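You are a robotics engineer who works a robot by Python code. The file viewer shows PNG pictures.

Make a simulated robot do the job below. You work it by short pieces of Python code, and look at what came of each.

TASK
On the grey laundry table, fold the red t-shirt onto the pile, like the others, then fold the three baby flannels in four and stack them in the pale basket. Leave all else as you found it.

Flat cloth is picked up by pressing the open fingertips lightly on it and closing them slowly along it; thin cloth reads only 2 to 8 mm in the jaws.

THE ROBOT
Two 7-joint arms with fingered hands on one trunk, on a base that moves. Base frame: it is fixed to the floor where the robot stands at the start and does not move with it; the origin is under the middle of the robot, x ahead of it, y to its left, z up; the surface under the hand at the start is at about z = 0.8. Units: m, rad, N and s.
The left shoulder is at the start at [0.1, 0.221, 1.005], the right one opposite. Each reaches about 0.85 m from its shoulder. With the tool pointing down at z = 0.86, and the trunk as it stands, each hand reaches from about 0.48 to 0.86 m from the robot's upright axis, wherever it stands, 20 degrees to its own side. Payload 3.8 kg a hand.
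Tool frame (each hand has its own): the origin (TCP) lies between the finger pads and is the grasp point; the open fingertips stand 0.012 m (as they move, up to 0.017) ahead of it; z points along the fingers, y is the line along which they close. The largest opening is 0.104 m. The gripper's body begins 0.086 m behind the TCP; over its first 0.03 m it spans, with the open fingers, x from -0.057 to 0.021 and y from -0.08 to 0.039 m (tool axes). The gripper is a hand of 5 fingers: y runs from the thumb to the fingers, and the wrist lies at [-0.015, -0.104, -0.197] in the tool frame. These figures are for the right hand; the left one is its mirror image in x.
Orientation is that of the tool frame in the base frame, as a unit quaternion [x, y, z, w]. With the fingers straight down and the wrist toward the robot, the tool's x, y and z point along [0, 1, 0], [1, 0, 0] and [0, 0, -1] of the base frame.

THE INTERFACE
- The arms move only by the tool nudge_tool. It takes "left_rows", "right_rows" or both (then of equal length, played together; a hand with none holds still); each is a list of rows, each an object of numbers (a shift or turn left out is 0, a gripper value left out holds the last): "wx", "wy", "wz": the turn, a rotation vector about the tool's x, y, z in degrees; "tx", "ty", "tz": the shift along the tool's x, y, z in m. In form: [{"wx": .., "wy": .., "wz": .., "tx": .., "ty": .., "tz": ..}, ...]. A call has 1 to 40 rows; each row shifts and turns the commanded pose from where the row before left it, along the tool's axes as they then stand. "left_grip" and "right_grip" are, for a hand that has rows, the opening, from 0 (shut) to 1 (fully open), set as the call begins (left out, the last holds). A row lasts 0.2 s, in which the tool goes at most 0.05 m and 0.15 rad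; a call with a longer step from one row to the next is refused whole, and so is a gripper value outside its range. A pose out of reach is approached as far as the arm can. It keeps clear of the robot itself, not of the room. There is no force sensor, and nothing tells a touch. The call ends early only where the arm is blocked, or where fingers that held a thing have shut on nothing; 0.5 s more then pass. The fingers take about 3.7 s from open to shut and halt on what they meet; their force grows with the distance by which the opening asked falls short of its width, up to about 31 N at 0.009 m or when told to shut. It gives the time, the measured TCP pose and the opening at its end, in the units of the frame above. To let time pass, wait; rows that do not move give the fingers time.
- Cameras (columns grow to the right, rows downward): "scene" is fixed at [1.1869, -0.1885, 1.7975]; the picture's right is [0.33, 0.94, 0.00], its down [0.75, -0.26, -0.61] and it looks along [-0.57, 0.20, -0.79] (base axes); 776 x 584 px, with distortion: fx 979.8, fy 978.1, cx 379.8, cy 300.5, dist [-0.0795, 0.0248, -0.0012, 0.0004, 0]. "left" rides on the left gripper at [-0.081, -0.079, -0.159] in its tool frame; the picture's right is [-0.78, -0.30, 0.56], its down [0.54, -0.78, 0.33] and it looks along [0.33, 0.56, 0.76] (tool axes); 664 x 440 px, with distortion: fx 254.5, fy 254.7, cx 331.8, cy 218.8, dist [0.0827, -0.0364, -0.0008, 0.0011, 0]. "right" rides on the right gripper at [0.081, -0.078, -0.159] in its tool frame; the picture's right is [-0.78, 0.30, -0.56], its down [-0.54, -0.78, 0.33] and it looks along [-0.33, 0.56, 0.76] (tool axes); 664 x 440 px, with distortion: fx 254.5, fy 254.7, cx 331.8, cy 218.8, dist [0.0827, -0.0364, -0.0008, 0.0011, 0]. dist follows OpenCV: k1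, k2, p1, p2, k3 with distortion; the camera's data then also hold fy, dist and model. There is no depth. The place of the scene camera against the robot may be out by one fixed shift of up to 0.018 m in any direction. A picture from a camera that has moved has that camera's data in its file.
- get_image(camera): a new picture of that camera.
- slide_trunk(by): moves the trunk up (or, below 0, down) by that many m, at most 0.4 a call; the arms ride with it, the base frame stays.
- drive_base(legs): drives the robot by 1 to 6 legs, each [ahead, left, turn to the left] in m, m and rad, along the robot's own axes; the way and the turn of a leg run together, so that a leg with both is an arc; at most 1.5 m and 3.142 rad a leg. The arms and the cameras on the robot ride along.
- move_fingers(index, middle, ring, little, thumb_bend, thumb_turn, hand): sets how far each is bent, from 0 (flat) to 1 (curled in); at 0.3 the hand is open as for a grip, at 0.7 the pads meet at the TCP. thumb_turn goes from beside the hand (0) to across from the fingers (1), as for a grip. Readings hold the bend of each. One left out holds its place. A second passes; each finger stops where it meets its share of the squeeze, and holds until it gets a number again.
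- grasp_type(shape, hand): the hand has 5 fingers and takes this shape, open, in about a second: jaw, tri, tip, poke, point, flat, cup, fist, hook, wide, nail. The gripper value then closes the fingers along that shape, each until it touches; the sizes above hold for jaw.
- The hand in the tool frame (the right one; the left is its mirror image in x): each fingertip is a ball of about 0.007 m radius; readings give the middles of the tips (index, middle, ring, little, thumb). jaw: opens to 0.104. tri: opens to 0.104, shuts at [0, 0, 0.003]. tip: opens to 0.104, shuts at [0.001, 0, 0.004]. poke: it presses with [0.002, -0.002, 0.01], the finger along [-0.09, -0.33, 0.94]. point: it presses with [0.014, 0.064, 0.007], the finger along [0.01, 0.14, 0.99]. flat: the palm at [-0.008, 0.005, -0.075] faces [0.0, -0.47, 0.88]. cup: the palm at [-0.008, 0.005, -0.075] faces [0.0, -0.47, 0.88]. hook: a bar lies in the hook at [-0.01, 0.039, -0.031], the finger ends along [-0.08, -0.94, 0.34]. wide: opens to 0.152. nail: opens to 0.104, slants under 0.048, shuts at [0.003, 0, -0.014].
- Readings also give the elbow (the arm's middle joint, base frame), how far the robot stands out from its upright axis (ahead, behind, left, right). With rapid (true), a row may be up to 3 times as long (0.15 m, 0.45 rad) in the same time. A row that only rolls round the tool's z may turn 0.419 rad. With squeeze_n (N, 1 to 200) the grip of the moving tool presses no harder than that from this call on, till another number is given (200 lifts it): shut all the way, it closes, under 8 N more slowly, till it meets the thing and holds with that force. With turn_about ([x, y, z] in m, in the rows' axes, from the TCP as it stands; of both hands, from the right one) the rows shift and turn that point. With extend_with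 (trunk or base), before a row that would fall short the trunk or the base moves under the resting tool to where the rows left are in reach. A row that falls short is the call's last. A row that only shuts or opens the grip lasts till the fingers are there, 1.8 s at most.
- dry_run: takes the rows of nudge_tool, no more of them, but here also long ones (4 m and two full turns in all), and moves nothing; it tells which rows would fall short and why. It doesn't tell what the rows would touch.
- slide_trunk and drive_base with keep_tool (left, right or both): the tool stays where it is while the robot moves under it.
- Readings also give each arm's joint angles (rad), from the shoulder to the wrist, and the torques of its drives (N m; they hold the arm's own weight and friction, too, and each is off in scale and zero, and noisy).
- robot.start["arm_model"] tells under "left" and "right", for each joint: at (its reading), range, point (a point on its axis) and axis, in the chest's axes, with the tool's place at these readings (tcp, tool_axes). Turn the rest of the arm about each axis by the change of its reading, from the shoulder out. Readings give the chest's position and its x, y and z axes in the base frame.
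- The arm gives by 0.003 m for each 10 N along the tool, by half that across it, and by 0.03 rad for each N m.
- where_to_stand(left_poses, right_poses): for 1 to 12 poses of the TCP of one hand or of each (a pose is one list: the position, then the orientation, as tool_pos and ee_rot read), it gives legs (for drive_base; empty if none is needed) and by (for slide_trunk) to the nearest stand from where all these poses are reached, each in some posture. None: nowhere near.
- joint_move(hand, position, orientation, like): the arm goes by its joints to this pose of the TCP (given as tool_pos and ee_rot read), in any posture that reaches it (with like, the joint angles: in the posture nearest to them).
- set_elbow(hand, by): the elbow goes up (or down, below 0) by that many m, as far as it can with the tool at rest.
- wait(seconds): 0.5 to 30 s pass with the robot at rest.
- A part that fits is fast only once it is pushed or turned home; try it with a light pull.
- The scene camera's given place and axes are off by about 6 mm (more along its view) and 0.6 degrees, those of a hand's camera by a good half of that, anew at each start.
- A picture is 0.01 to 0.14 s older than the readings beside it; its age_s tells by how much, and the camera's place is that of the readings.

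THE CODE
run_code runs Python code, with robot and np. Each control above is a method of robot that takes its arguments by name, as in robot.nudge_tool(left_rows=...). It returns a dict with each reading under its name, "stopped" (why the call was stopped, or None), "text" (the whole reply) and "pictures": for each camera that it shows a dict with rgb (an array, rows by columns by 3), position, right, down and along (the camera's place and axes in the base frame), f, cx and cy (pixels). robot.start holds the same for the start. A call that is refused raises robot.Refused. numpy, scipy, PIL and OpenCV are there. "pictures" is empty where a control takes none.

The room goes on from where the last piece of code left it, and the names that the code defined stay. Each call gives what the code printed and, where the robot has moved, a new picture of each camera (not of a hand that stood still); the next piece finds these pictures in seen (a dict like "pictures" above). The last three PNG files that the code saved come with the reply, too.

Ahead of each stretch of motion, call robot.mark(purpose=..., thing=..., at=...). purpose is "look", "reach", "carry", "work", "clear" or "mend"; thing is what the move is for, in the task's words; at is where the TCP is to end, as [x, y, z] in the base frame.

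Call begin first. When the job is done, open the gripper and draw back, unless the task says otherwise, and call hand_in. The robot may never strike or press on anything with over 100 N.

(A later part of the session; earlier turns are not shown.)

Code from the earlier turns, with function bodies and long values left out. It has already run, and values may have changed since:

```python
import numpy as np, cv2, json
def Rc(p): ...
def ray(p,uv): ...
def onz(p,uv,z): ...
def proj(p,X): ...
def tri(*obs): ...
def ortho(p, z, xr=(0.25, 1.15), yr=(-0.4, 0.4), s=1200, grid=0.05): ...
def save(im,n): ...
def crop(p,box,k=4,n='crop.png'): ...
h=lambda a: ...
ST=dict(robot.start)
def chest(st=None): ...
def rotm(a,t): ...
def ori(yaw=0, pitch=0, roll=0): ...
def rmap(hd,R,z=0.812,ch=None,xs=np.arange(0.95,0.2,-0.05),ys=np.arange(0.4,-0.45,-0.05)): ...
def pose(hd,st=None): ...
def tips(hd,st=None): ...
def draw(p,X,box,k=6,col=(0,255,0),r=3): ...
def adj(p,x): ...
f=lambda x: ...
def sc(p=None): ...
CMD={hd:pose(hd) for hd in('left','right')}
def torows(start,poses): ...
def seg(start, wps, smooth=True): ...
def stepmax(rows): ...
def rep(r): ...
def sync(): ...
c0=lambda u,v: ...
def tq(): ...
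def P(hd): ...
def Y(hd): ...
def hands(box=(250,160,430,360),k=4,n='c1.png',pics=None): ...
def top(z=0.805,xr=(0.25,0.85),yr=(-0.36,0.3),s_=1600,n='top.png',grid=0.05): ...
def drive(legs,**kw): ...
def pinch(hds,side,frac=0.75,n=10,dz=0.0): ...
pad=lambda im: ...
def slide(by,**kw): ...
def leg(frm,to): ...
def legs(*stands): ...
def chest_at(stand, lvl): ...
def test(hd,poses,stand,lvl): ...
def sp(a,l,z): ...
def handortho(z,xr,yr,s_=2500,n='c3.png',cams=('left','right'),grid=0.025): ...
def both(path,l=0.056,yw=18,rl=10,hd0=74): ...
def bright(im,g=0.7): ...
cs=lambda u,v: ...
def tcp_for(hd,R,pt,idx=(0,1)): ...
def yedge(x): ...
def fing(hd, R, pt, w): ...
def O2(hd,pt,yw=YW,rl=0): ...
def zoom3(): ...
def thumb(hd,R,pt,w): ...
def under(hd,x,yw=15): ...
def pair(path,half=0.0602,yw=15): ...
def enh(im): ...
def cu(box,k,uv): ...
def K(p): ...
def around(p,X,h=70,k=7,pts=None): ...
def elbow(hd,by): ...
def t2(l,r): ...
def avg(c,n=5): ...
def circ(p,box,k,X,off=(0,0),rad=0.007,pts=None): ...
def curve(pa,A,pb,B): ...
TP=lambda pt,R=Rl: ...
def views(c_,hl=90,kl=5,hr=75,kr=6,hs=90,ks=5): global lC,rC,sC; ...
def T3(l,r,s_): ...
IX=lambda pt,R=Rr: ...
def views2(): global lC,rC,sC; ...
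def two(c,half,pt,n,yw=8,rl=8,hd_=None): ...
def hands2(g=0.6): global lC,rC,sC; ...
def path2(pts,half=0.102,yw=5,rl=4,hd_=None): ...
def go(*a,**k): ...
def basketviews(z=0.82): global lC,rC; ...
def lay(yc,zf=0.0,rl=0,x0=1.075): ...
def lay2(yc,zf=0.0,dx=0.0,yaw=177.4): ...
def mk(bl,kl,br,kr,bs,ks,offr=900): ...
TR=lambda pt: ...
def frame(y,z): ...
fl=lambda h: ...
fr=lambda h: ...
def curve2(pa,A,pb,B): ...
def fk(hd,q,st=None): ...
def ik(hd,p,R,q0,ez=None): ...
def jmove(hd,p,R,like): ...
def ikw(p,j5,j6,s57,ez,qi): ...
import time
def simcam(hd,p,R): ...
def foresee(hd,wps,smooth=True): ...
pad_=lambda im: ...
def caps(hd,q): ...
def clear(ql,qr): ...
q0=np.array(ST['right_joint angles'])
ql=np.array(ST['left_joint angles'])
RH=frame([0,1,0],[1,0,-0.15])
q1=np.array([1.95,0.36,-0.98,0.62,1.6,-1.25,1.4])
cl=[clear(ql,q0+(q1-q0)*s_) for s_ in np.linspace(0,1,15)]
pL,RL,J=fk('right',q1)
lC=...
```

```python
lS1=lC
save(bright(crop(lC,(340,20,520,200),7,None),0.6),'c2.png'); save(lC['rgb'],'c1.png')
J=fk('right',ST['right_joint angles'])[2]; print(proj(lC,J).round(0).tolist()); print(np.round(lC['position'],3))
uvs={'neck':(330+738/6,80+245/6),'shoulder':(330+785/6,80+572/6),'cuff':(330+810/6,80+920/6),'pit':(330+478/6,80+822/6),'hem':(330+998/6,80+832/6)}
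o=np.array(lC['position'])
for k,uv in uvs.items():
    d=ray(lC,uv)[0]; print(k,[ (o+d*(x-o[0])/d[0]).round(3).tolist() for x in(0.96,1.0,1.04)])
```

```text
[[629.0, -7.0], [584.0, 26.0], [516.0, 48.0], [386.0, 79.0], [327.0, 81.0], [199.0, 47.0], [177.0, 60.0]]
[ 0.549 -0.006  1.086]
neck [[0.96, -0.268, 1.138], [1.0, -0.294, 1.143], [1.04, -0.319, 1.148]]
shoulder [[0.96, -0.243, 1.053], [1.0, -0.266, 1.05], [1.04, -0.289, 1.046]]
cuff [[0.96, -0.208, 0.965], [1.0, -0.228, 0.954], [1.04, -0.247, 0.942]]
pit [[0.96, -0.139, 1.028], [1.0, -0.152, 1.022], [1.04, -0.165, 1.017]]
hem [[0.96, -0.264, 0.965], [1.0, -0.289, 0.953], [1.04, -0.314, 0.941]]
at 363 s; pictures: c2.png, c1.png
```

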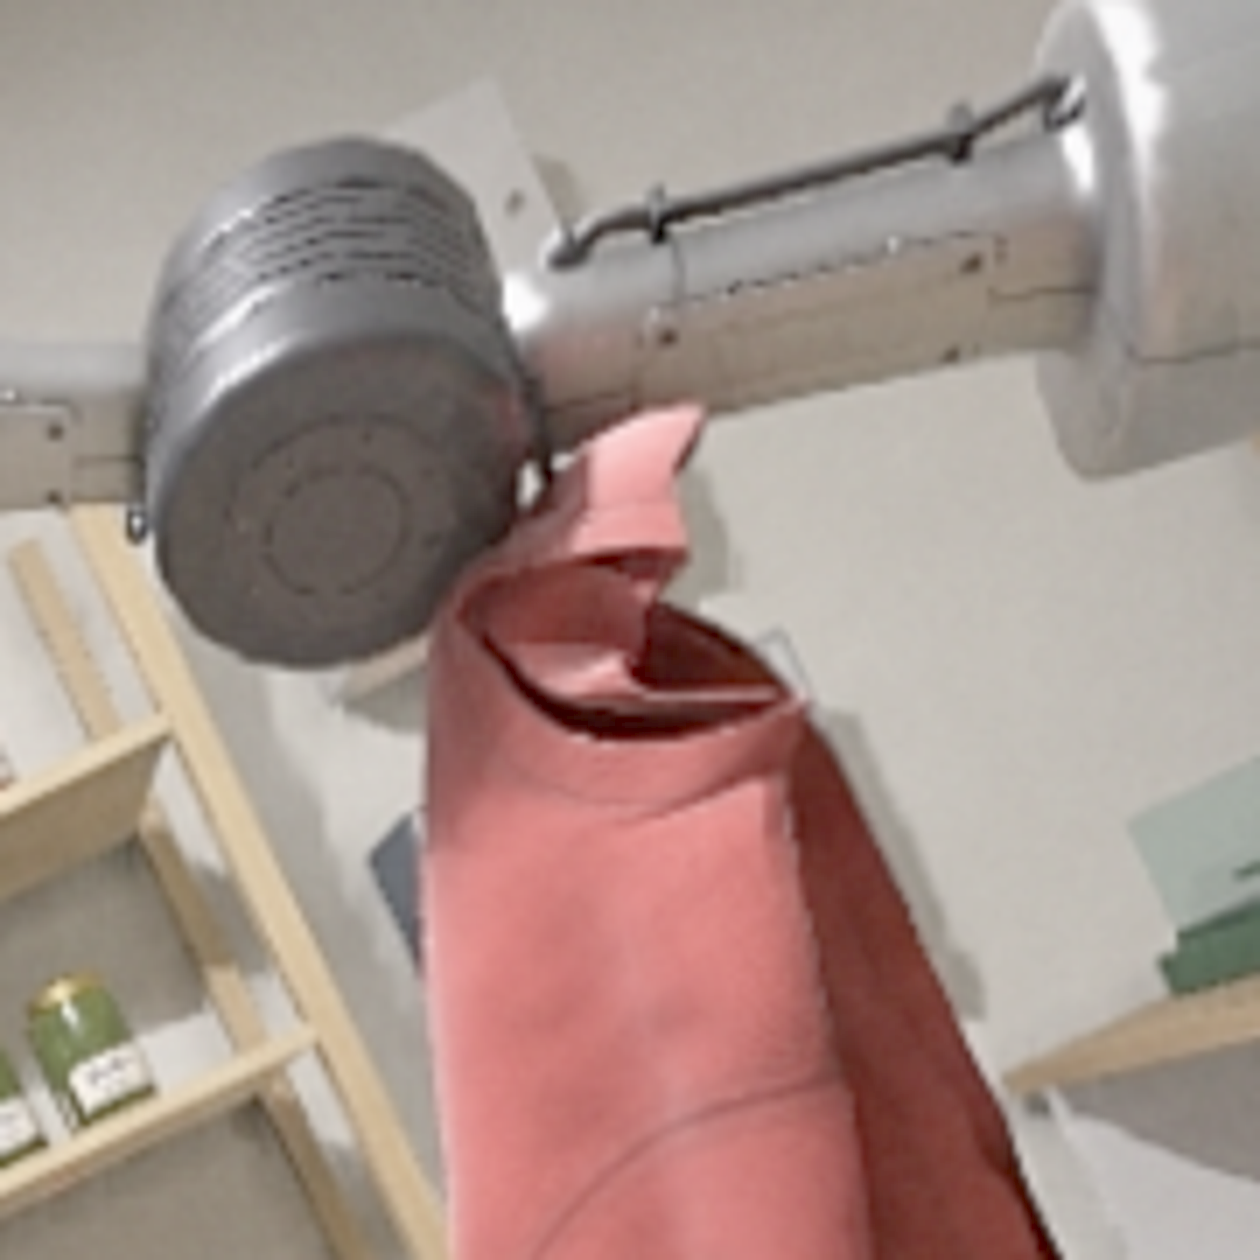

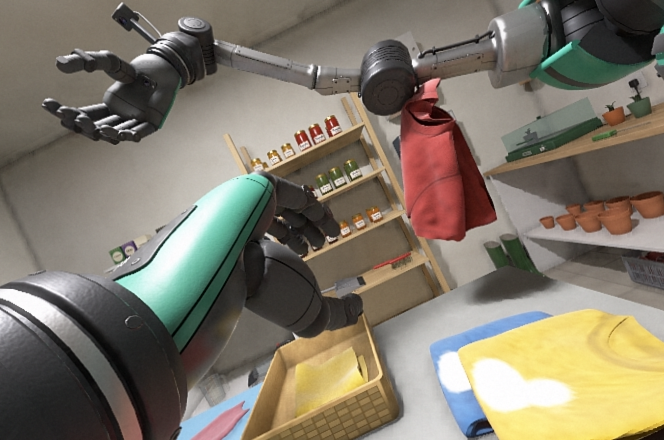

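```python
ql=np.array(ST['left_joint angles']); qr=np.array(ST['right_joint angles'])
print(ST['chest position'],ST['stands out'])
for o in((-58,0,70),(-58,0,55),(-50,0,60),(-50,10,45),(-70,0,55)):
    R_=ori(*o); print(o,'z',R_[:,2].round(2),'y',R_[:,1].round(2))
    for p in((0.87,-0.29,1.09),(1.0,-0.26,1.05)):
        for ez in(1.05,1.15):
            q,e=ik('left',np.array(p),R_,np.array([1.3,0.5,-1.2,1.7,2.0,-1.0,-2.2]),ez); J=fk('left',q)[2]
            print('  ',p,ez,q.round(2),round(e,3),J[3].round(2),J[5].round(2),'cam',(np.array(p)+R_@[-0.081,-0.079,-0.159]).round(2),clear(q,qr).round(3))
```

```text
[0.7094, -0.5217, 1.1811] [0.76, 0.36, 0.37, 0.37]
(-58, 0, 70) z [ 0.8   0.5  -0.34] y [ 0.53 -0.85  0.  ]
   (0.87, -0.29, 1.09) 1.05 [ 1.12  0.58 -1.17  2.51  1.15 -0.7  -1.17] 0.022 [ 0.36 -0.24  1.05] [ 0.66 -0.29  1.17] cam [ 0.68 -0.32  1.07] 0.068
   (0.87, -0.29, 1.09) 1.15 [ 1.56  0.67 -1.5   2.51  1.07 -0.4  -0.89] 0.022 [ 0.34 -0.22  1.15] [ 0.66 -0.29  1.17] cam [ 0.68 -0.32  1.07] 0.068
   (1.0, -0.26, 1.05) 1.05 [ 1.21  0.18 -1.4   2.07  0.93 -0.58 -1.09] 0.0 [ 0.48 -0.21  1.05] [ 0.79 -0.27  1.13] cam [ 0.81 -0.29  1.03] 0.039
   (1.0, -0.26, 1.05) 1.15 [ 1.6   0.2  -1.65  2.07  0.68 -0.33 -0.54] 0.0 [ 0.47 -0.18  1.15] [ 0.79 -0.27  1.13] cam [ 0.81 -0.29  1.03] 0.039
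(-58, 0, 55) z [ 0.69  0.43 -0.57] y [ 0.53 -0.85  0.  ]
   (0.87, -0.29, 1.09) 1.05 [ 1.15  0.41 -1.05  2.42  1.3  -1.02 -1.04] 0.0 [ 0.41 -0.22  1.05] [ 0.69 -0.28  1.22] cam [ 0.68 -0.32  1.11] 0.057
   (0.87, -0.29, 1.09) 1.15 [ 1.55  0.56 -1.33  2.42  1.42 -0.69 -0.95] 0.0 [ 0.37 -0.21  1.15] [ 0.69 -0.28  1.22] cam [ 0.68 -0.32  1.11] 0.057
   (1.0, -0.26, 1.05) 1.05 [ 1.2   0.05 -1.25  1.97  1.15 -0.9  -1.12] 0.0 [ 0.51 -0.21  1.05] [ 0.82 -0.25  1.18] cam [ 0.81 -0.29  1.07] 0.026
   (1.0, -0.26, 1.05) 1.15 [ 1.58  0.13 -1.51  1.97  1.29 -0.57 -0.94] 0.0 [ 0.49 -0.18  1.15] [ 0.82 -0.25  1.18] cam [ 0.81 -0.29  1.07] 0.026
(-50, 0, 60) z [ 0.66  0.56 -0.5 ] y [ 0.64 -0.77  0.  ]
   (0.87, -0.29, 1.09) 1.05 [ 1.16  0.43 -1.12  2.51  1.03 -0.99 -0.83] 0.019 [ 0.4  -0.22  1.05] [ 0.68 -0.31  1.2 ] cam [ 0.68 -0.34  1.1 ] 0.053
   (0.87, -0.29, 1.09) 1.15 [ 1.56  0.55 -1.38  2.51  1.04 -0.7  -0.6 ] 0.019 [ 0.37 -0.21  1.15] [ 0.68 -0.31  1.2 ] cam [ 0.68 -0.34  1.1 ] 0.053
   (1.0, -0.26, 1.05) 1.05 [ 1.21  0.08 -1.33  2.07  0.83 -0.85 -0.84] 0.0 [ 0.51 -0.21  1.05] [ 0.81 -0.28  1.16] cam [ 0.81 -0.31  1.06] 0.025
   (1.0, -0.26, 1.05) 1.15 [ 1.59  0.12 -1.56  2.07  0.81 -0.59 -0.48] 0.0 [ 0.5  -0.18  1.15] [ 0.81 -0.28  1.16] cam [ 0.81 -0.31  1.06] 0.025
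(-50, 10, 45) z [ 0.62  0.36 -0.7 ] y [ 0.63 -0.75  0.17]
   (0.87, -0.29, 1.09) 1.05 [ 1.15  0.4  -1.03  2.39  1.33 -1.03 -0.79] 0.0 [ 0.41 -0.22  1.05] [ 0.69 -0.27  1.22] cam [ 0.68 -0.33  1.13] 0.053
   (0.87, -0.29, 1.09) 1.15 [ 1.55  0.55 -1.32  2.39  1.46 -0.69 -0.71] 0.0 [ 0.37 -0.2   1.15] [ 0.69 -0.27  1.22] cam [ 0.68 -0.33  1.13] 0.053
   (1.0, -0.26, 1.05) 1.05 [ 1.2   0.04 -1.23  1.94  1.18 -0.91 -0.88] 0.0 [ 0.52 -0.21  1.05] [ 0.82 -0.24  1.18] cam [ 0.81 -0.3   1.09] 0.022
   (1.0, -0.26, 1.05) 1.15 [ 1.58  0.12 -1.49  1.94  1.34 -0.57 -0.72] 0.0 [ 0.5  -0.18  1.15] [ 0.82 -0.24  1.18] cam [ 0.81 -0.3   1.09] 0.022
(-70, 0, 55) z [ 0.77  0.28 -0.57] y [ 0.34 -0.94  0.  ]
   (0.87, -0.29, 1.09) 1.05 [ 1.15  0.41 -1.02  2.31  1.61 -1.04 -1.38] 0.0 [ 0.41 -0.22  1.05] [ 0.69 -0.24  1.22] cam [ 0.68 -0.28  1.11] 0.066
   (0.87, -0.29, 1.09) 1.15 [ 1.55  0.56 -1.33  2.31  1.86 -0.7  -1.46] 0.0 [ 0.37 -0.21  1.15] [ 0.69 -0.24  1.22] cam [ 0.68 -0.28  1.11] 0.066
   (1.0, -0.26, 1.05) 1.05 [ 1.2   0.04 -1.21  1.86  1.48 -0.95 -1.5 ] 0.0 [ 0.52 -0.21  1.05] [ 0.82 -0.21  1.18] cam [ 0.81 -0.25  1.07] 0.032
   (1.0, -0.26, 1.05) 1.15 [ 1.58  0.13 -1.5   1.86  1.82 -0.59 -1.54] 0.0 [ 0.49 -0.18  1.15] [ 0.82 -0.21  1.18] cam [ 0.81 -0.25  1.07] 0.032
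at 363 s; pictures: none, as the robot has not moved
```

```python
RS=ori(-60,0,72)
Lw=[((0.82,-0.13,1.06),ori(-38,28,30),7),((0.885,-0.26,1.055),RS,7)]
F=foresee('left',Lw); print(F[::2].round(2)); print(min(clear(f[4:],qr) for f in F))
r=go(left=Lw,dry=True)
if 'every row is in reach' in r['text'] and F[:,2].min()>0.98:
    robot.mark(purpose='mend',thing='red t-shirt, left shoulder',at=[0.885,-0.26,1.055])
    r=go(left=Lw); print(ST['left_joint angles'],ST['left_elbow'])
    lC=avg('left',3); save(bright(cv2.resize(lC['rgb'],None,fx=2.5,fy=2.5,interpolation=cv2.INTER_CUBIC),0.7),'c2.png')
```

```text
[[ 0.42 -0.22  1.05  0.    1.14  0.37 -0.82  1.09  2.41 -1.44 -1.33]
 [ 0.39 -0.23  1.04  0.    1.09  0.46 -0.84  1.41  2.3  -1.27 -1.33]
 [ 0.37 -0.24  1.04  0.    1.08  0.53 -0.88  1.68  2.15 -1.11 -1.31]
 [ 0.36 -0.24  1.05  0.    1.1   0.57 -0.94  1.91  1.95 -0.98 -1.23]
 [ 0.36 -0.25  1.04  0.    1.06  0.59 -0.97  2.08  1.8  -0.86 -1.32]
 [ 0.36 -0.26  1.03  0.    1.02  0.59 -1.03  2.23  1.61 -0.76 -1.39]
 [ 0.36 -0.26  1.02  0.    0.99  0.58 -1.12  2.34  1.37 -0.68 -1.45]]
0.09362265120632263
{'left_rows': array([0.022, 0.125])}
every row is in reach
left fingertips at the last pose, as now bent (base frame): [[0.901, -0.286, 1.047], [0.906, -0.284, 1.063], [0.907, -0.283, 1.08], [0.902, -0.288, 1.099], [0.871, -0.231, 1.053]]
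t 366.6 stopped None base [0.7079, -0.5239, 1.532]
  left [ 0.884  -0.261   1.0545] dev mm [-1.  -1.  -0.5] deg [-0.1  0.3 -0.2] w 0.0474 [0.52, 0.52, 0.52, 0.52, 0.52, 1.0]
  right [0.8557 0.187  1.3457] dev mm [ 0.3 -0.1 -0.1] deg [-0.1 -0.  -0.1] w 0.0345 [0.57, 0.57, 0.57, 0.57, 0.57, 1.0]
[0.983, 0.572, -1.175, 2.395, 1.236, -0.644, -1.47] [0.3642, -0.2608, 1.017]
at 367 s; pictures: scene, left, c2.png
```

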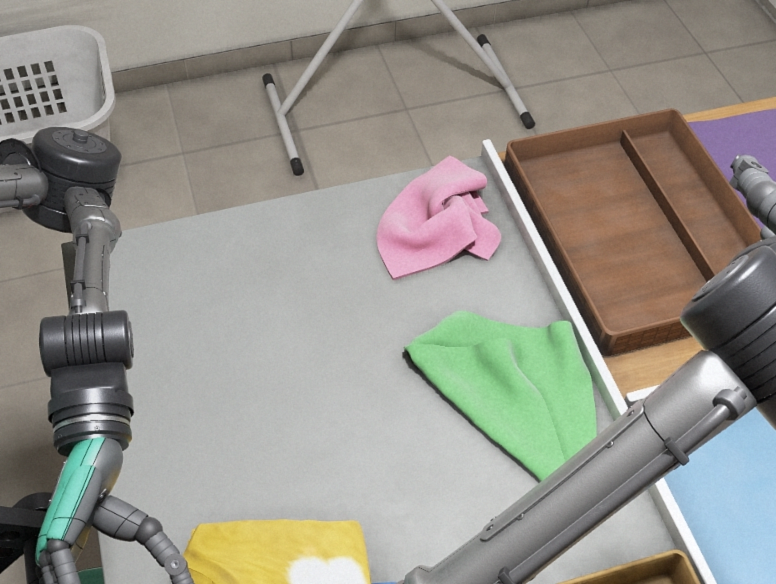

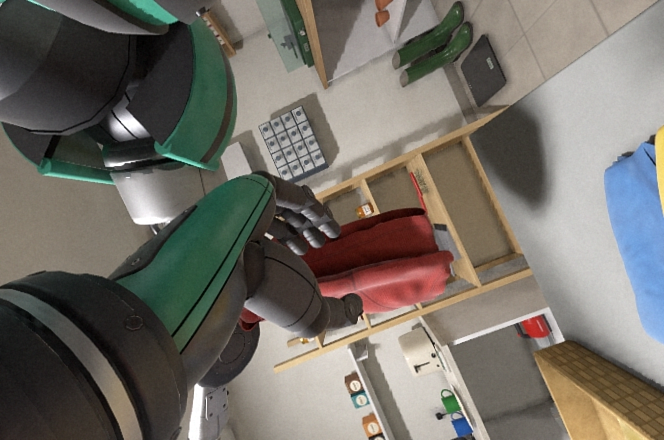

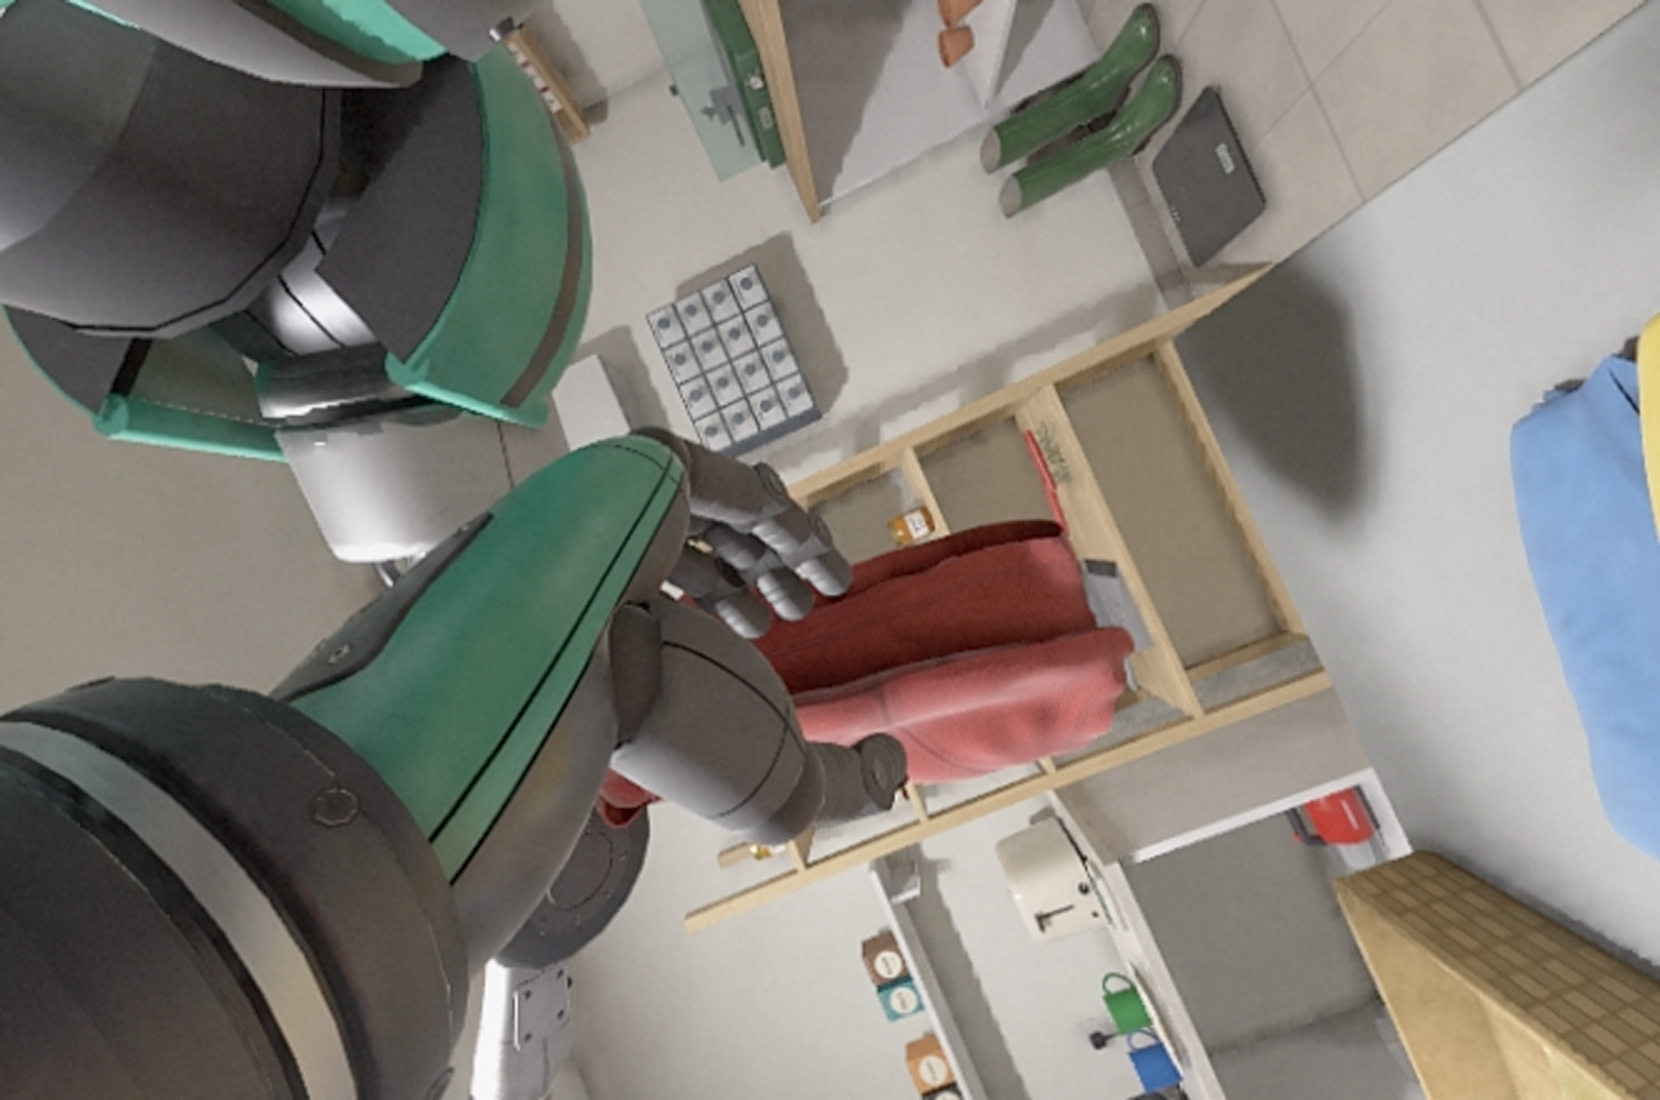

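```python
lS2=lC
save(np.rot90(bright(crop(lC,(290,190,470,330),7,None),0.6),3).copy(),'c2.png')
print(np.round(lC['position'],3))
for k,uv in (('shoulder',(352,274)),('cuff',(452,253)),('hem',(425,210))): print(k,tri((lS1,uvs[k]),(lC,uv)))
print('cuff low',tri((lS1,(330+520/6,80+935/6)),(lC,(440,294))))
A=np.array([(785,572),(700,585),(620,620),(550,690),(500,770)])/6+[330,80]
B=np.array([(880,685),(885,705),(893,725),(908,745),(935,765),(965,775)])/2.5
print(curve2(lS1,A,lC,B))
A=np.array([(800,330),(870,490),(930,630),(998,832)])/6+[330,80]
B=np.array([(700,650),(800,612),(860,570),(950,535),(1020,520),(1062,525)])/2.5
print(curve2(lS1,A,lC,B))
```

```text
[ 0.692 -0.281  1.026]
shoulder (array([ 0.9554, -0.2398,  1.0521]), [0.0011, 0.0011])
cuff (array([ 0.9772, -0.2172,  0.9537]), [0.0063, 0.0063])
hem (array([ 0.9691, -0.2696,  0.9587]), [0.0034, 0.0034])
cuff low (array([ 1.0404, -0.1615,  0.9715]), [0.0062, 0.0062])
[[ 0.9554 -0.2398  1.0521]
 [ 0.9879 -0.2349  1.056 ]
 [ 1.0074 -0.2194  1.0576]
 [ 1.0041 -0.1901  1.0481]
 [ 1.0206 -0.1725  1.0336]]
[[ 0.9721 -0.2816  1.1104]
 [ 0.9746 -0.282   1.0618]
 [ 0.9824 -0.2853  1.0182]
 [ 0.9756 -0.2733  0.9604]]
at 367 s; pictures: c2.png
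```

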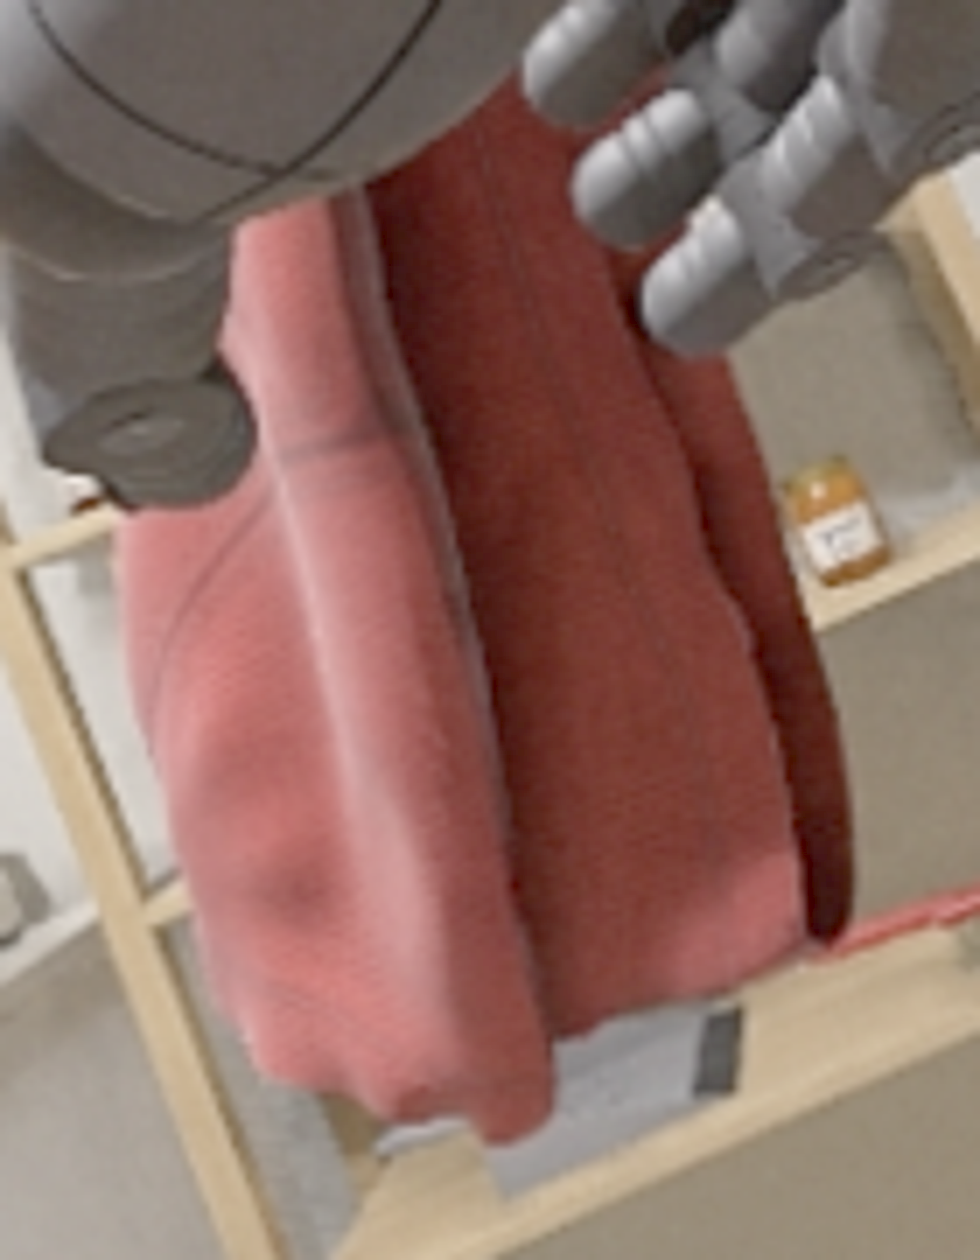

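```python
RS=ori(-74,0,72)
Lw=[((0.92,-0.243,1.057),ori(-70,0,72),3),((0.970,-0.229,1.058),RS,4)]
F=foresee('left',Lw); print(F[::2].round(2)); print(min(clear(f[4:],qr) for f in F))
r=go(left=Lw,dry=True)
if 'every row is in reach' in r['text'] and F[:,2].min()>0.98:
    robot.mark(purpose='mend',thing='red t-shirt, left shoulder',at=[0.970,-0.229,1.058])
    r=go(left=Lw); print(ST['left_joint angles'],ST['left_elbow'])
    lC=avg('left',3); save(np.rot90(bright(crop(lC,(250,160,500,360),5,None),0.6),3).copy(),'c2.png')
```

```text
[[ 0.38 -0.25  1.02  0.    1.01  0.53 -1.17  2.31  1.38 -0.65 -1.61]
 [ 0.41 -0.24  1.02  0.    1.02  0.42 -1.14  2.15  1.62 -0.74 -1.86]
 [ 0.43 -0.23  1.02  0.    1.04  0.32 -1.15  2.04  1.66 -0.77 -1.93]
 [ 0.46 -0.23  1.02  0.    1.06  0.23 -1.15  1.92  1.7  -0.8  -1.99]]
0.0647655836238055
{'left_rows': array([0.013, 0.058])}
every row is in reach
left fingertips at the last pose, as now bent (base frame): [[0.979, -0.258, 1.05], [0.984, -0.258, 1.066], [0.986, -0.257, 1.083], [0.98, -0.261, 1.102], [0.963, -0.198, 1.056]]
t 368.5 stopped None base [0.7079, -0.5239, 1.532]
  left [ 0.9696 -0.2297  1.0573] dev mm [-0.4 -0.7 -0.7] deg [0.1 0.2 0. ] w 0.0474 [0.52, 0.52, 0.52, 0.52, 0.52, 1.0]
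  right [0.856  0.1875 1.3458] dev mm [0.6 0.4 0. ] deg [-0.1 -0.  -0.1] w 0.0345 [0.57, 0.57, 0.57, 0.57, 0.57, 1.0]
[1.093, 0.244, -1.178, 1.927, 1.728, -0.768, -1.997] [0.457, -0.2239, 1.025]
at 369 s; pictures: scene, left, c2.png
```

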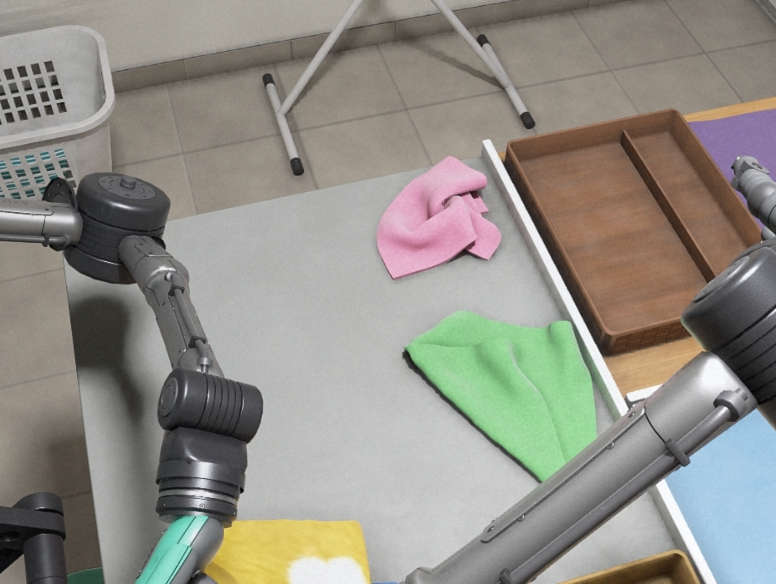

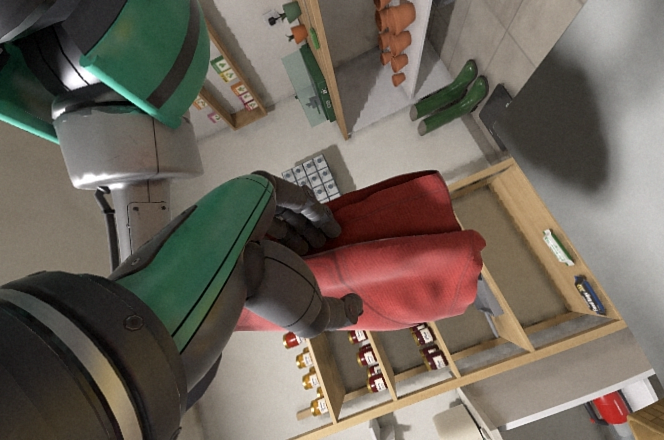

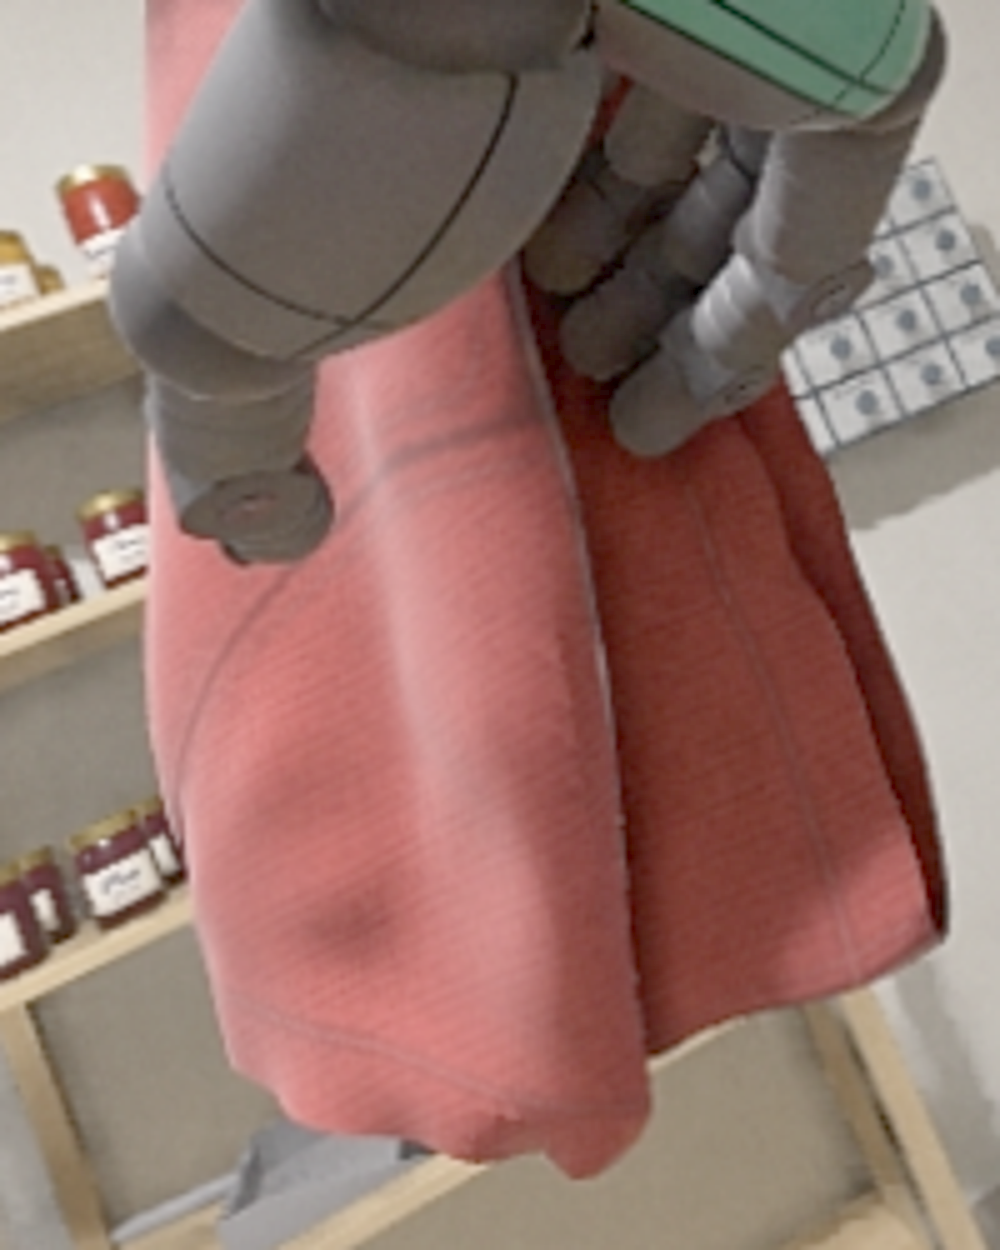

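```python
X,e=tri((lS1,uvs['shoulder']),(lC,(334,250.4))); p,R=pose('left'); print(X,e,(R.T@(X-p)).round(4))
X,e=tri((lS2,(352,274)),(lC,(334,250.4))); print(X,e,(R.T@(X-p)).round(4))
A=np.array([(785,572),(740,577),(700,585),(660,600),(620,620),(550,690),(500,770)])/6+[330,80]
Bc=np.array([(548,420),(480,430),(390,462),(340,515),(280,585),(225,660),(185,750),(175,820)]); B=np.c_[250+Bc[:,1]/5,160+(1000-Bc[:,0])/5]
C=curve2(lS1,A,lC,B); print(C,((C-p)@R).round(3))
print(proj(lC,tips('left')).round(0).tolist())
```

```text
[ 0.9543 -0.2387  1.0522] [0.0013, 0.0013] [-0.0102  0.0044 -0.0148]
[ 0.9592 -0.239   1.0515] [0.0001, 0.0001] [-0.0094  0.0061 -0.0101]
[[ 0.9543 -0.2387  1.0522]
 [ 0.9833 -0.2439  1.055 ]
 [ 0.9919 -0.2375  1.0576]
 [ 0.9916 -0.225   1.0587]
 [ 0.9988 -0.2154  1.0581]
 [ 1.0119 -0.1932  1.0474]
 [ 1.022  -0.1726  1.0311]] [[-0.01   0.004 -0.015]
 [ 0.001  0.017  0.009]
 [ 0.006  0.014  0.018]
 [ 0.008  0.002  0.021]
 [ 0.011 -0.006  0.03 ]
 [ 0.006 -0.023  0.051]
 [-0.004 -0.04   0.071]]
[[333.0, 232.0], [315.0, 241.0], [299.0, 250.0], [275.0, 254.0], [350.0, 309.0]]
at 369 s; pictures: none, as the robot has not moved
```

```python
p=P('left')+0.011*CMD['left'][1][:,2]+[0,0,0.002]
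r=go(left=[(p,None,3),(p,None,8)],lg=0); print(ST['left_joint torques'])
lC=avg('left',2); save(np.rot90(bright(crop(lC,(250,160,500,360),5,None),0.6),3).copy(),'c2.png')
```

```text
t 371.2 stopped None base [0.7079, -0.5239, 1.532]
  left [ 0.9784 -0.2268  1.0554] dev mm [-1.7 -0.7 -1.2] deg [0.1 0.  0. ] w 0.0 [0.68, 0.72, 0.72, 0.72, 0.7, 1.0]
  right [0.8555 0.1874 1.3459] dev mm [0.1 0.3 0.1] deg [-0.1 -0.  -0.1] w 0.0345 [0.57, 0.57, 0.57, 0.57, 0.57, 1.0]
[12.11, -2.94, 6.47, 3.87, 0.52, 0.97, 0.05]
at 372 s; pictures: scene, left, c2.png
```

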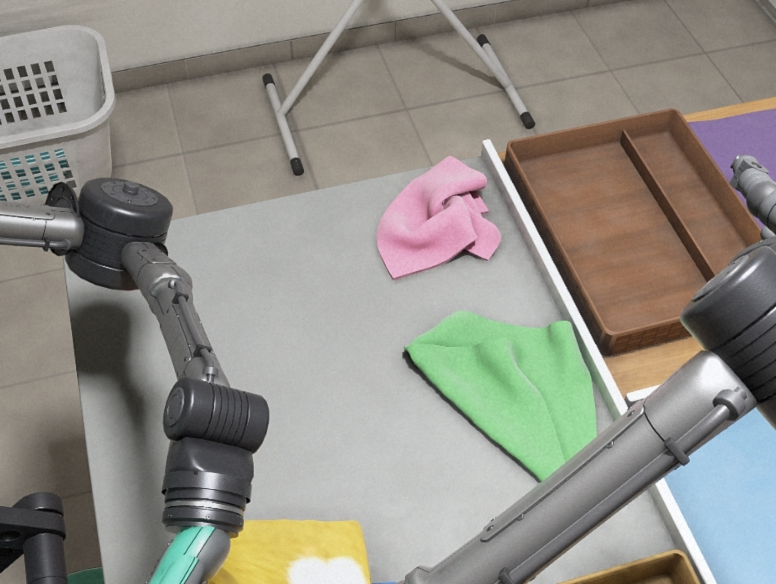

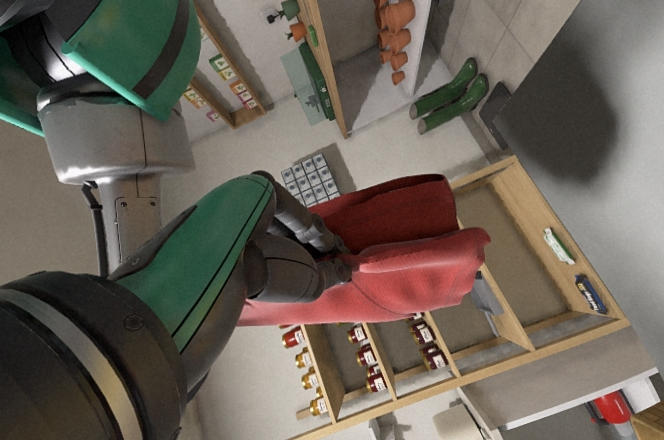

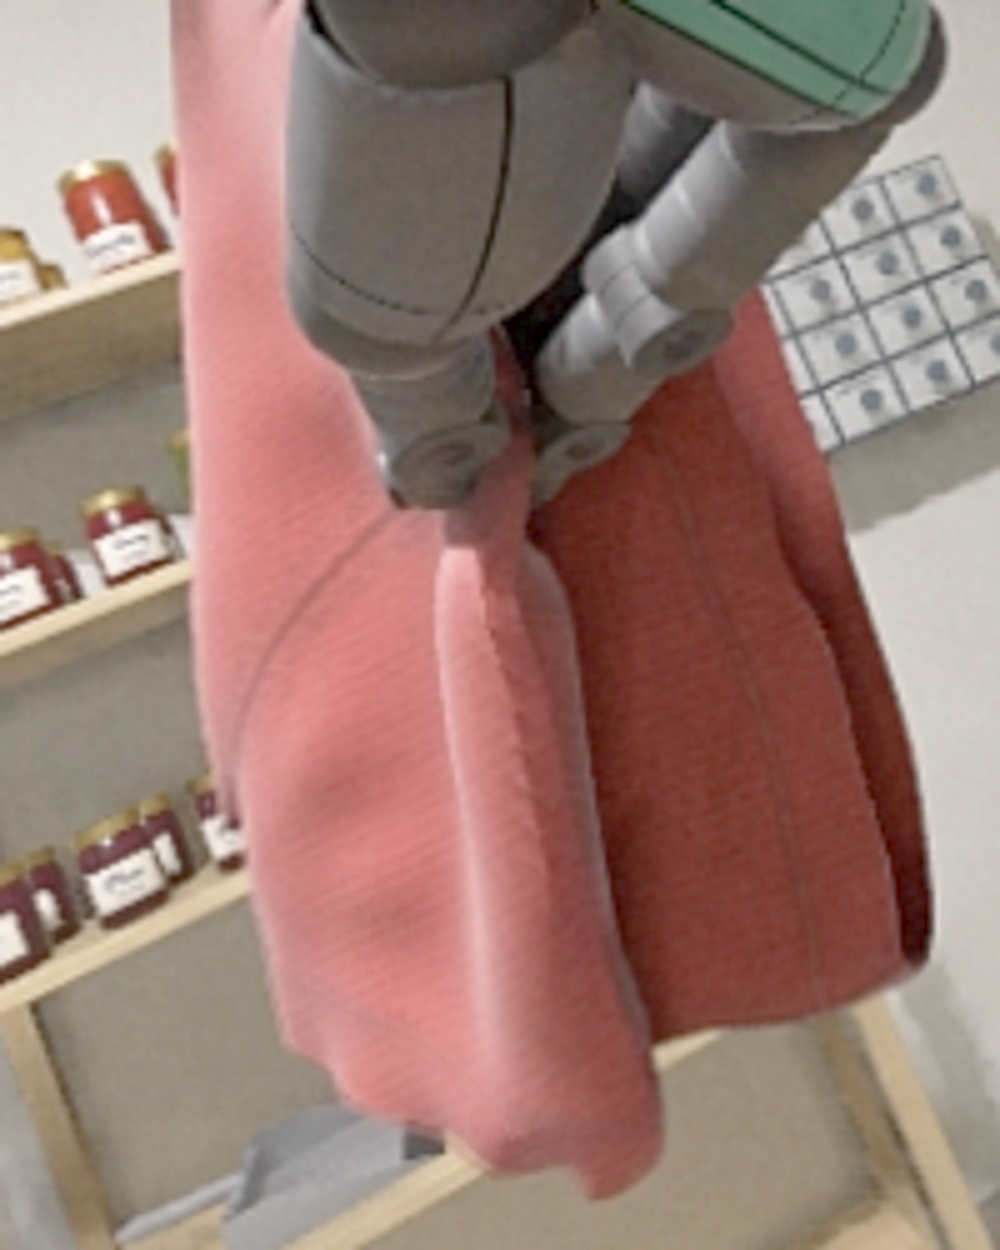

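```python
robot.mark(purpose='mend',thing='red t-shirt, off the elbow',at=[0.91,-0.19,1.02])
Lw=[((0.915,-0.195,1.03),ori(-74,0,80),8)]
print(foresee('left',Lw)[-1].round(2))
r=go(left=Lw); print(ST['left_joint torques'],ST['right_joint torques'],ST['left_elbow'])
lC=avg('left',2); save(np.rot90(bright(crop(lC,(100,120,560,440),3,None),0.6),3).copy(),'c2.png')
```

```text
[ 0.41 -0.27  0.99  0.    0.87  0.4  -1.04  1.94  1.91 -0.83 -2.4 ]
t 374.7 stopped None base [0.7079, -0.5239, 1.532]
  left [ 0.9133 -0.1957  1.0288] dev mm [-1.7 -0.7 -1.2] deg [ 0.2 -0.1 -0.1] w 0.0 [0.68, 0.72, 0.72, 0.72, 0.7, 1.0]
  right [0.8555 0.1872 1.3454] dev mm [ 0.1  0.1 -0.4] deg [-0.1 -0.  -0.1] w 0.0345 [0.57, 0.57, 0.57, 0.57, 0.57, 1.0]
[12.09, -2.3, 5.9, 4.77, 0.86, 0.7, 0.02] [19.45, -0.55, 3.77, 2.47, 0.36, 0.86, -0.11] [0.4071, -0.2669, 0.9859]
at 375 s; pictures: scene, left, c2.png
```

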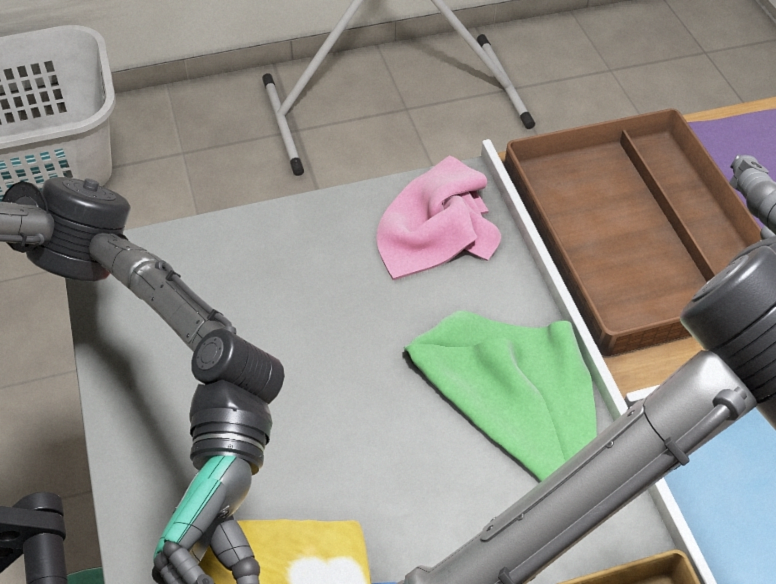

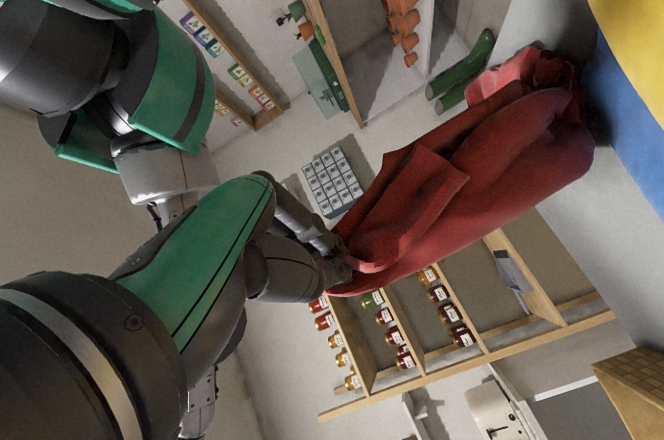

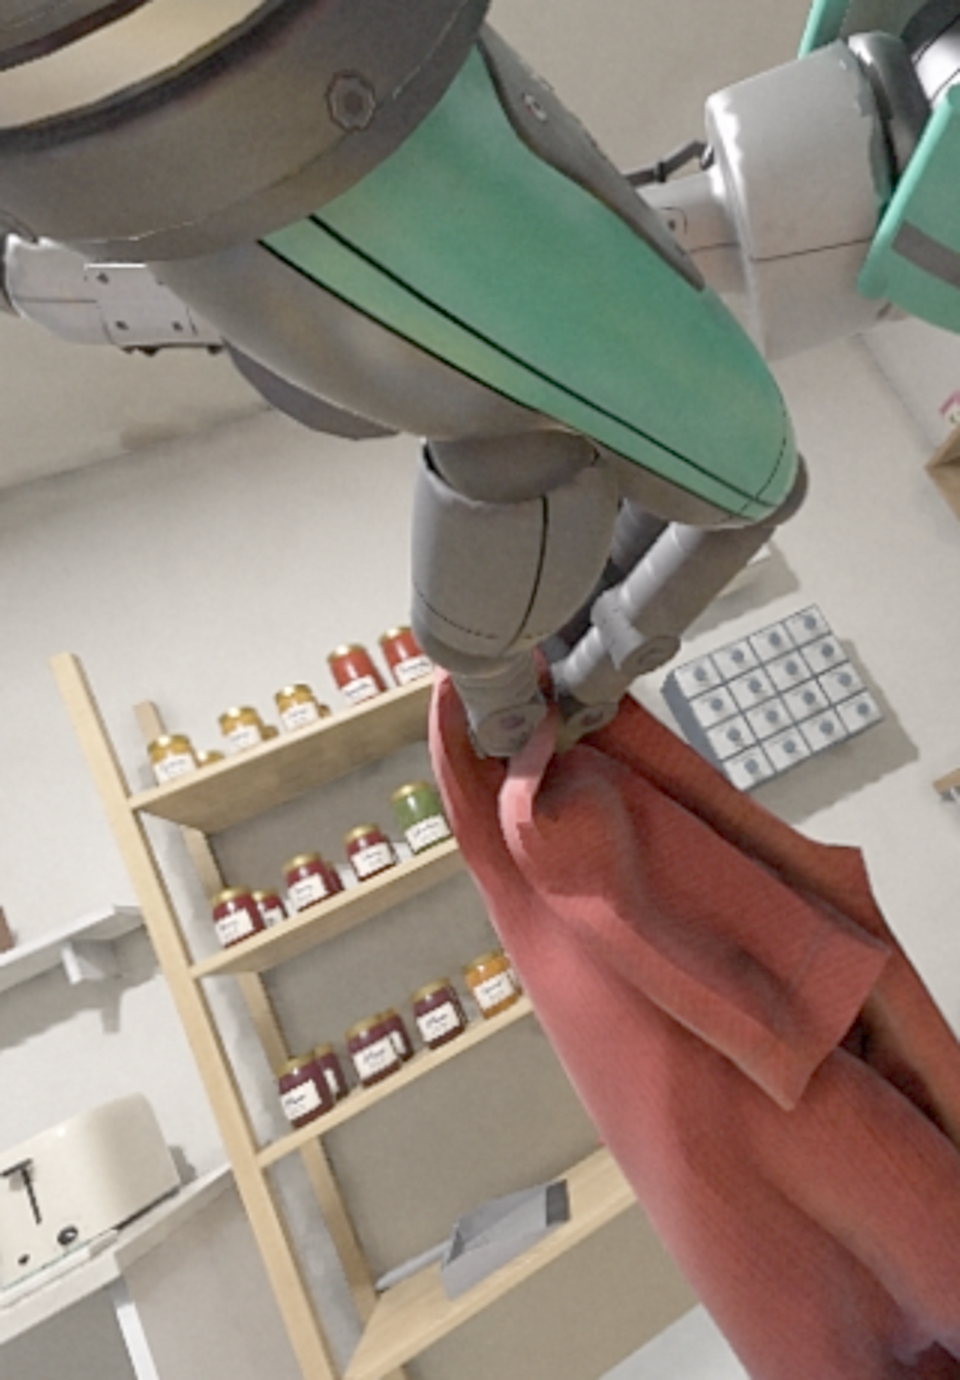

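```python
qr=np.array(ST['right_joint angles'])
for o in((-70,-20,55),(-60,-25,50),(-75,-35,40)):
    Lw=[((0.87,-0.14,1.15),ori(-72,-6,74),5),((0.80,-0.08,1.255),ori((o[0]-72)/2,o[1]*0.6,64),4),((0.70,-0.03,1.275),ori(*o),5)]
    F=foresee('left',Lw); print(o,ori(*o)[:,2].round(2)); print(F[::3].round(2),F[-1].round(2)); print(min(clear(f[4:],qr) for f in F))
```

```text
(-70, -20, 55) [ 0.7   0.46 -0.54]
[[ 0.41 -0.25  1.    0.    0.95  0.41 -1.03  1.95  1.92 -0.85 -2.33]
 [ 0.4  -0.22  1.05  0.    1.15  0.44 -0.94  1.93  1.96 -0.96 -2.16]
 [ 0.4  -0.2   1.12  0.    1.41  0.44 -0.85  1.76  2.07 -1.19 -2.04]
 [ 0.39 -0.2   1.18  0.    1.6   0.46 -0.82  1.55  2.12 -1.43 -2.04]
 [ 0.38 -0.2   1.2   0.    1.69  0.51 -0.82  1.43  2.12 -1.61 -2.09]] [ 0.37 -0.21  1.21  0.    1.72  0.54 -0.83  1.41  2.11 -1.66 -2.11]
0.10331484189607582
(-60, -25, 50) [ 0.53  0.62 -0.58]
[[ 0.41 -0.25  1.    0.    0.95  0.41 -1.03  1.95  1.92 -0.85 -2.33]
 [ 0.4  -0.22  1.05  0.    1.15  0.44 -0.94  1.93  1.96 -0.96 -2.16]
 [ 0.39 -0.2   1.13  0.    1.42  0.46 -0.86  1.81  2.02 -1.15 -1.99]
 [ 0.38 -0.2   1.18  0.    1.64  0.5  -0.85  1.64  2.03 -1.37 -1.93]
 [ 0.37 -0.21  1.22  0.    1.76  0.55 -0.88  1.55  2.   -1.54 -1.9 ]] [ 0.36 -0.21  1.22  0.    1.79  0.57 -0.9   1.53  1.98 -1.59 -1.9 ]
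0.10331484189607582
(-75, -35, 40) [ 0.51  0.59 -0.63]
[[ 0.41 -0.25  1.    0.    0.95  0.41 -1.03  1.95  1.92 -0.85 -2.33]
 [ 0.4  -0.22  1.05  0.    1.15  0.44 -0.94  1.93  1.96 -0.96 -2.16]
 [ 0.4  -0.2   1.13  0.    1.44  0.44 -0.86  1.77  2.04 -1.21 -2.08]
 [ 0.4  -0.2   1.19  0.    1.67  0.45 -0.86  1.56  2.05 -1.49 -2.1 ]
 [ 0.39 -0.2   1.24  0.    1.84  0.47 -0.93  1.44  1.98 -1.71 -2.09]] [ 0.39 -0.21  1.25  0.    1.89  0.48 -0.96  1.42  1.94 -1.78 -2.1 ]
0.10331484189607582
at 375 s; pictures: none, as the robot has not moved
```

```python
Lw=[((0.875,-0.145,1.15),ori(-72,-6,74),5),((0.81,-0.08,1.255),ori(-70,-13,64),4),((0.71,-0.02,1.28),ori(-68,-22,52),5)]
r=go(left=Lw,dry=True)
if 'every row is in reach' in r['text']:
    robot.mark(purpose='mend',thing='red t-shirt',at=[0.52,-0.10,1.28])
    r=go(left=Lw); print(ST['left_joint angles'],ST['left_elbow'])
    lC=avg('left',1); rC=avg('right',1); lP=lC
    r=drive(legs((0.52,-0.605,1.526)))
    time.sleep(2); sC=sc(); lC=avg('left',1); rC=avg('right',1)
    save(np.hstack([lP['rgb'],lC['rgb']]),'c2.png')
```

```text
{'left_rows': array([0.04 , 0.055])}
every row is in reach
left fingertips at the last pose, as now bent (base frame): [[0.71, -0.021, 1.271], [0.72, -0.019, 1.285], [0.728, -0.022, 1.299], [0.732, -0.03, 1.317], [0.709, -0.013, 1.279]]
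t 378.7 stopped None base [0.7079, -0.5239, 1.532]
  left [ 0.7099 -0.0201  1.2796] dev mm [-0.1 -0.1 -0.4] deg [-0.1  0.2 -0. ] w 0.0 [0.67, 0.71, 0.72, 0.72, 0.7, 1.0]
  right [0.8558 0.1874 1.3451] dev mm [ 0.4  0.3 -0.7] deg [-0.1 -0.  -0.1] w 0.0345 [0.57, 0.57, 0.57, 0.57, 0.57, 1.0]
[1.778, 0.494, -0.873, 1.361, 2.056, -1.665, -2.073] [0.3832, -0.203, 1.2221]
t 381.9 stopped None base [0.5172, -0.5992, 1.524]
  left [ 0.5203 -0.0983  1.2797] dev mm [0. 0. 0.] deg [0. 0. 0.] w 0.0 [0.67, 0.71, 0.72, 0.72, 0.7, 1.0]
  right [0.6674 0.1087 1.3455] dev mm [0. 0. 0.] deg [0. 0. 0.] w 0.0345 [0.57, 0.57, 0.57, 0.57, 0.57, 1.0]
at 385 s; pictures: scene, right, left, c2.png
```

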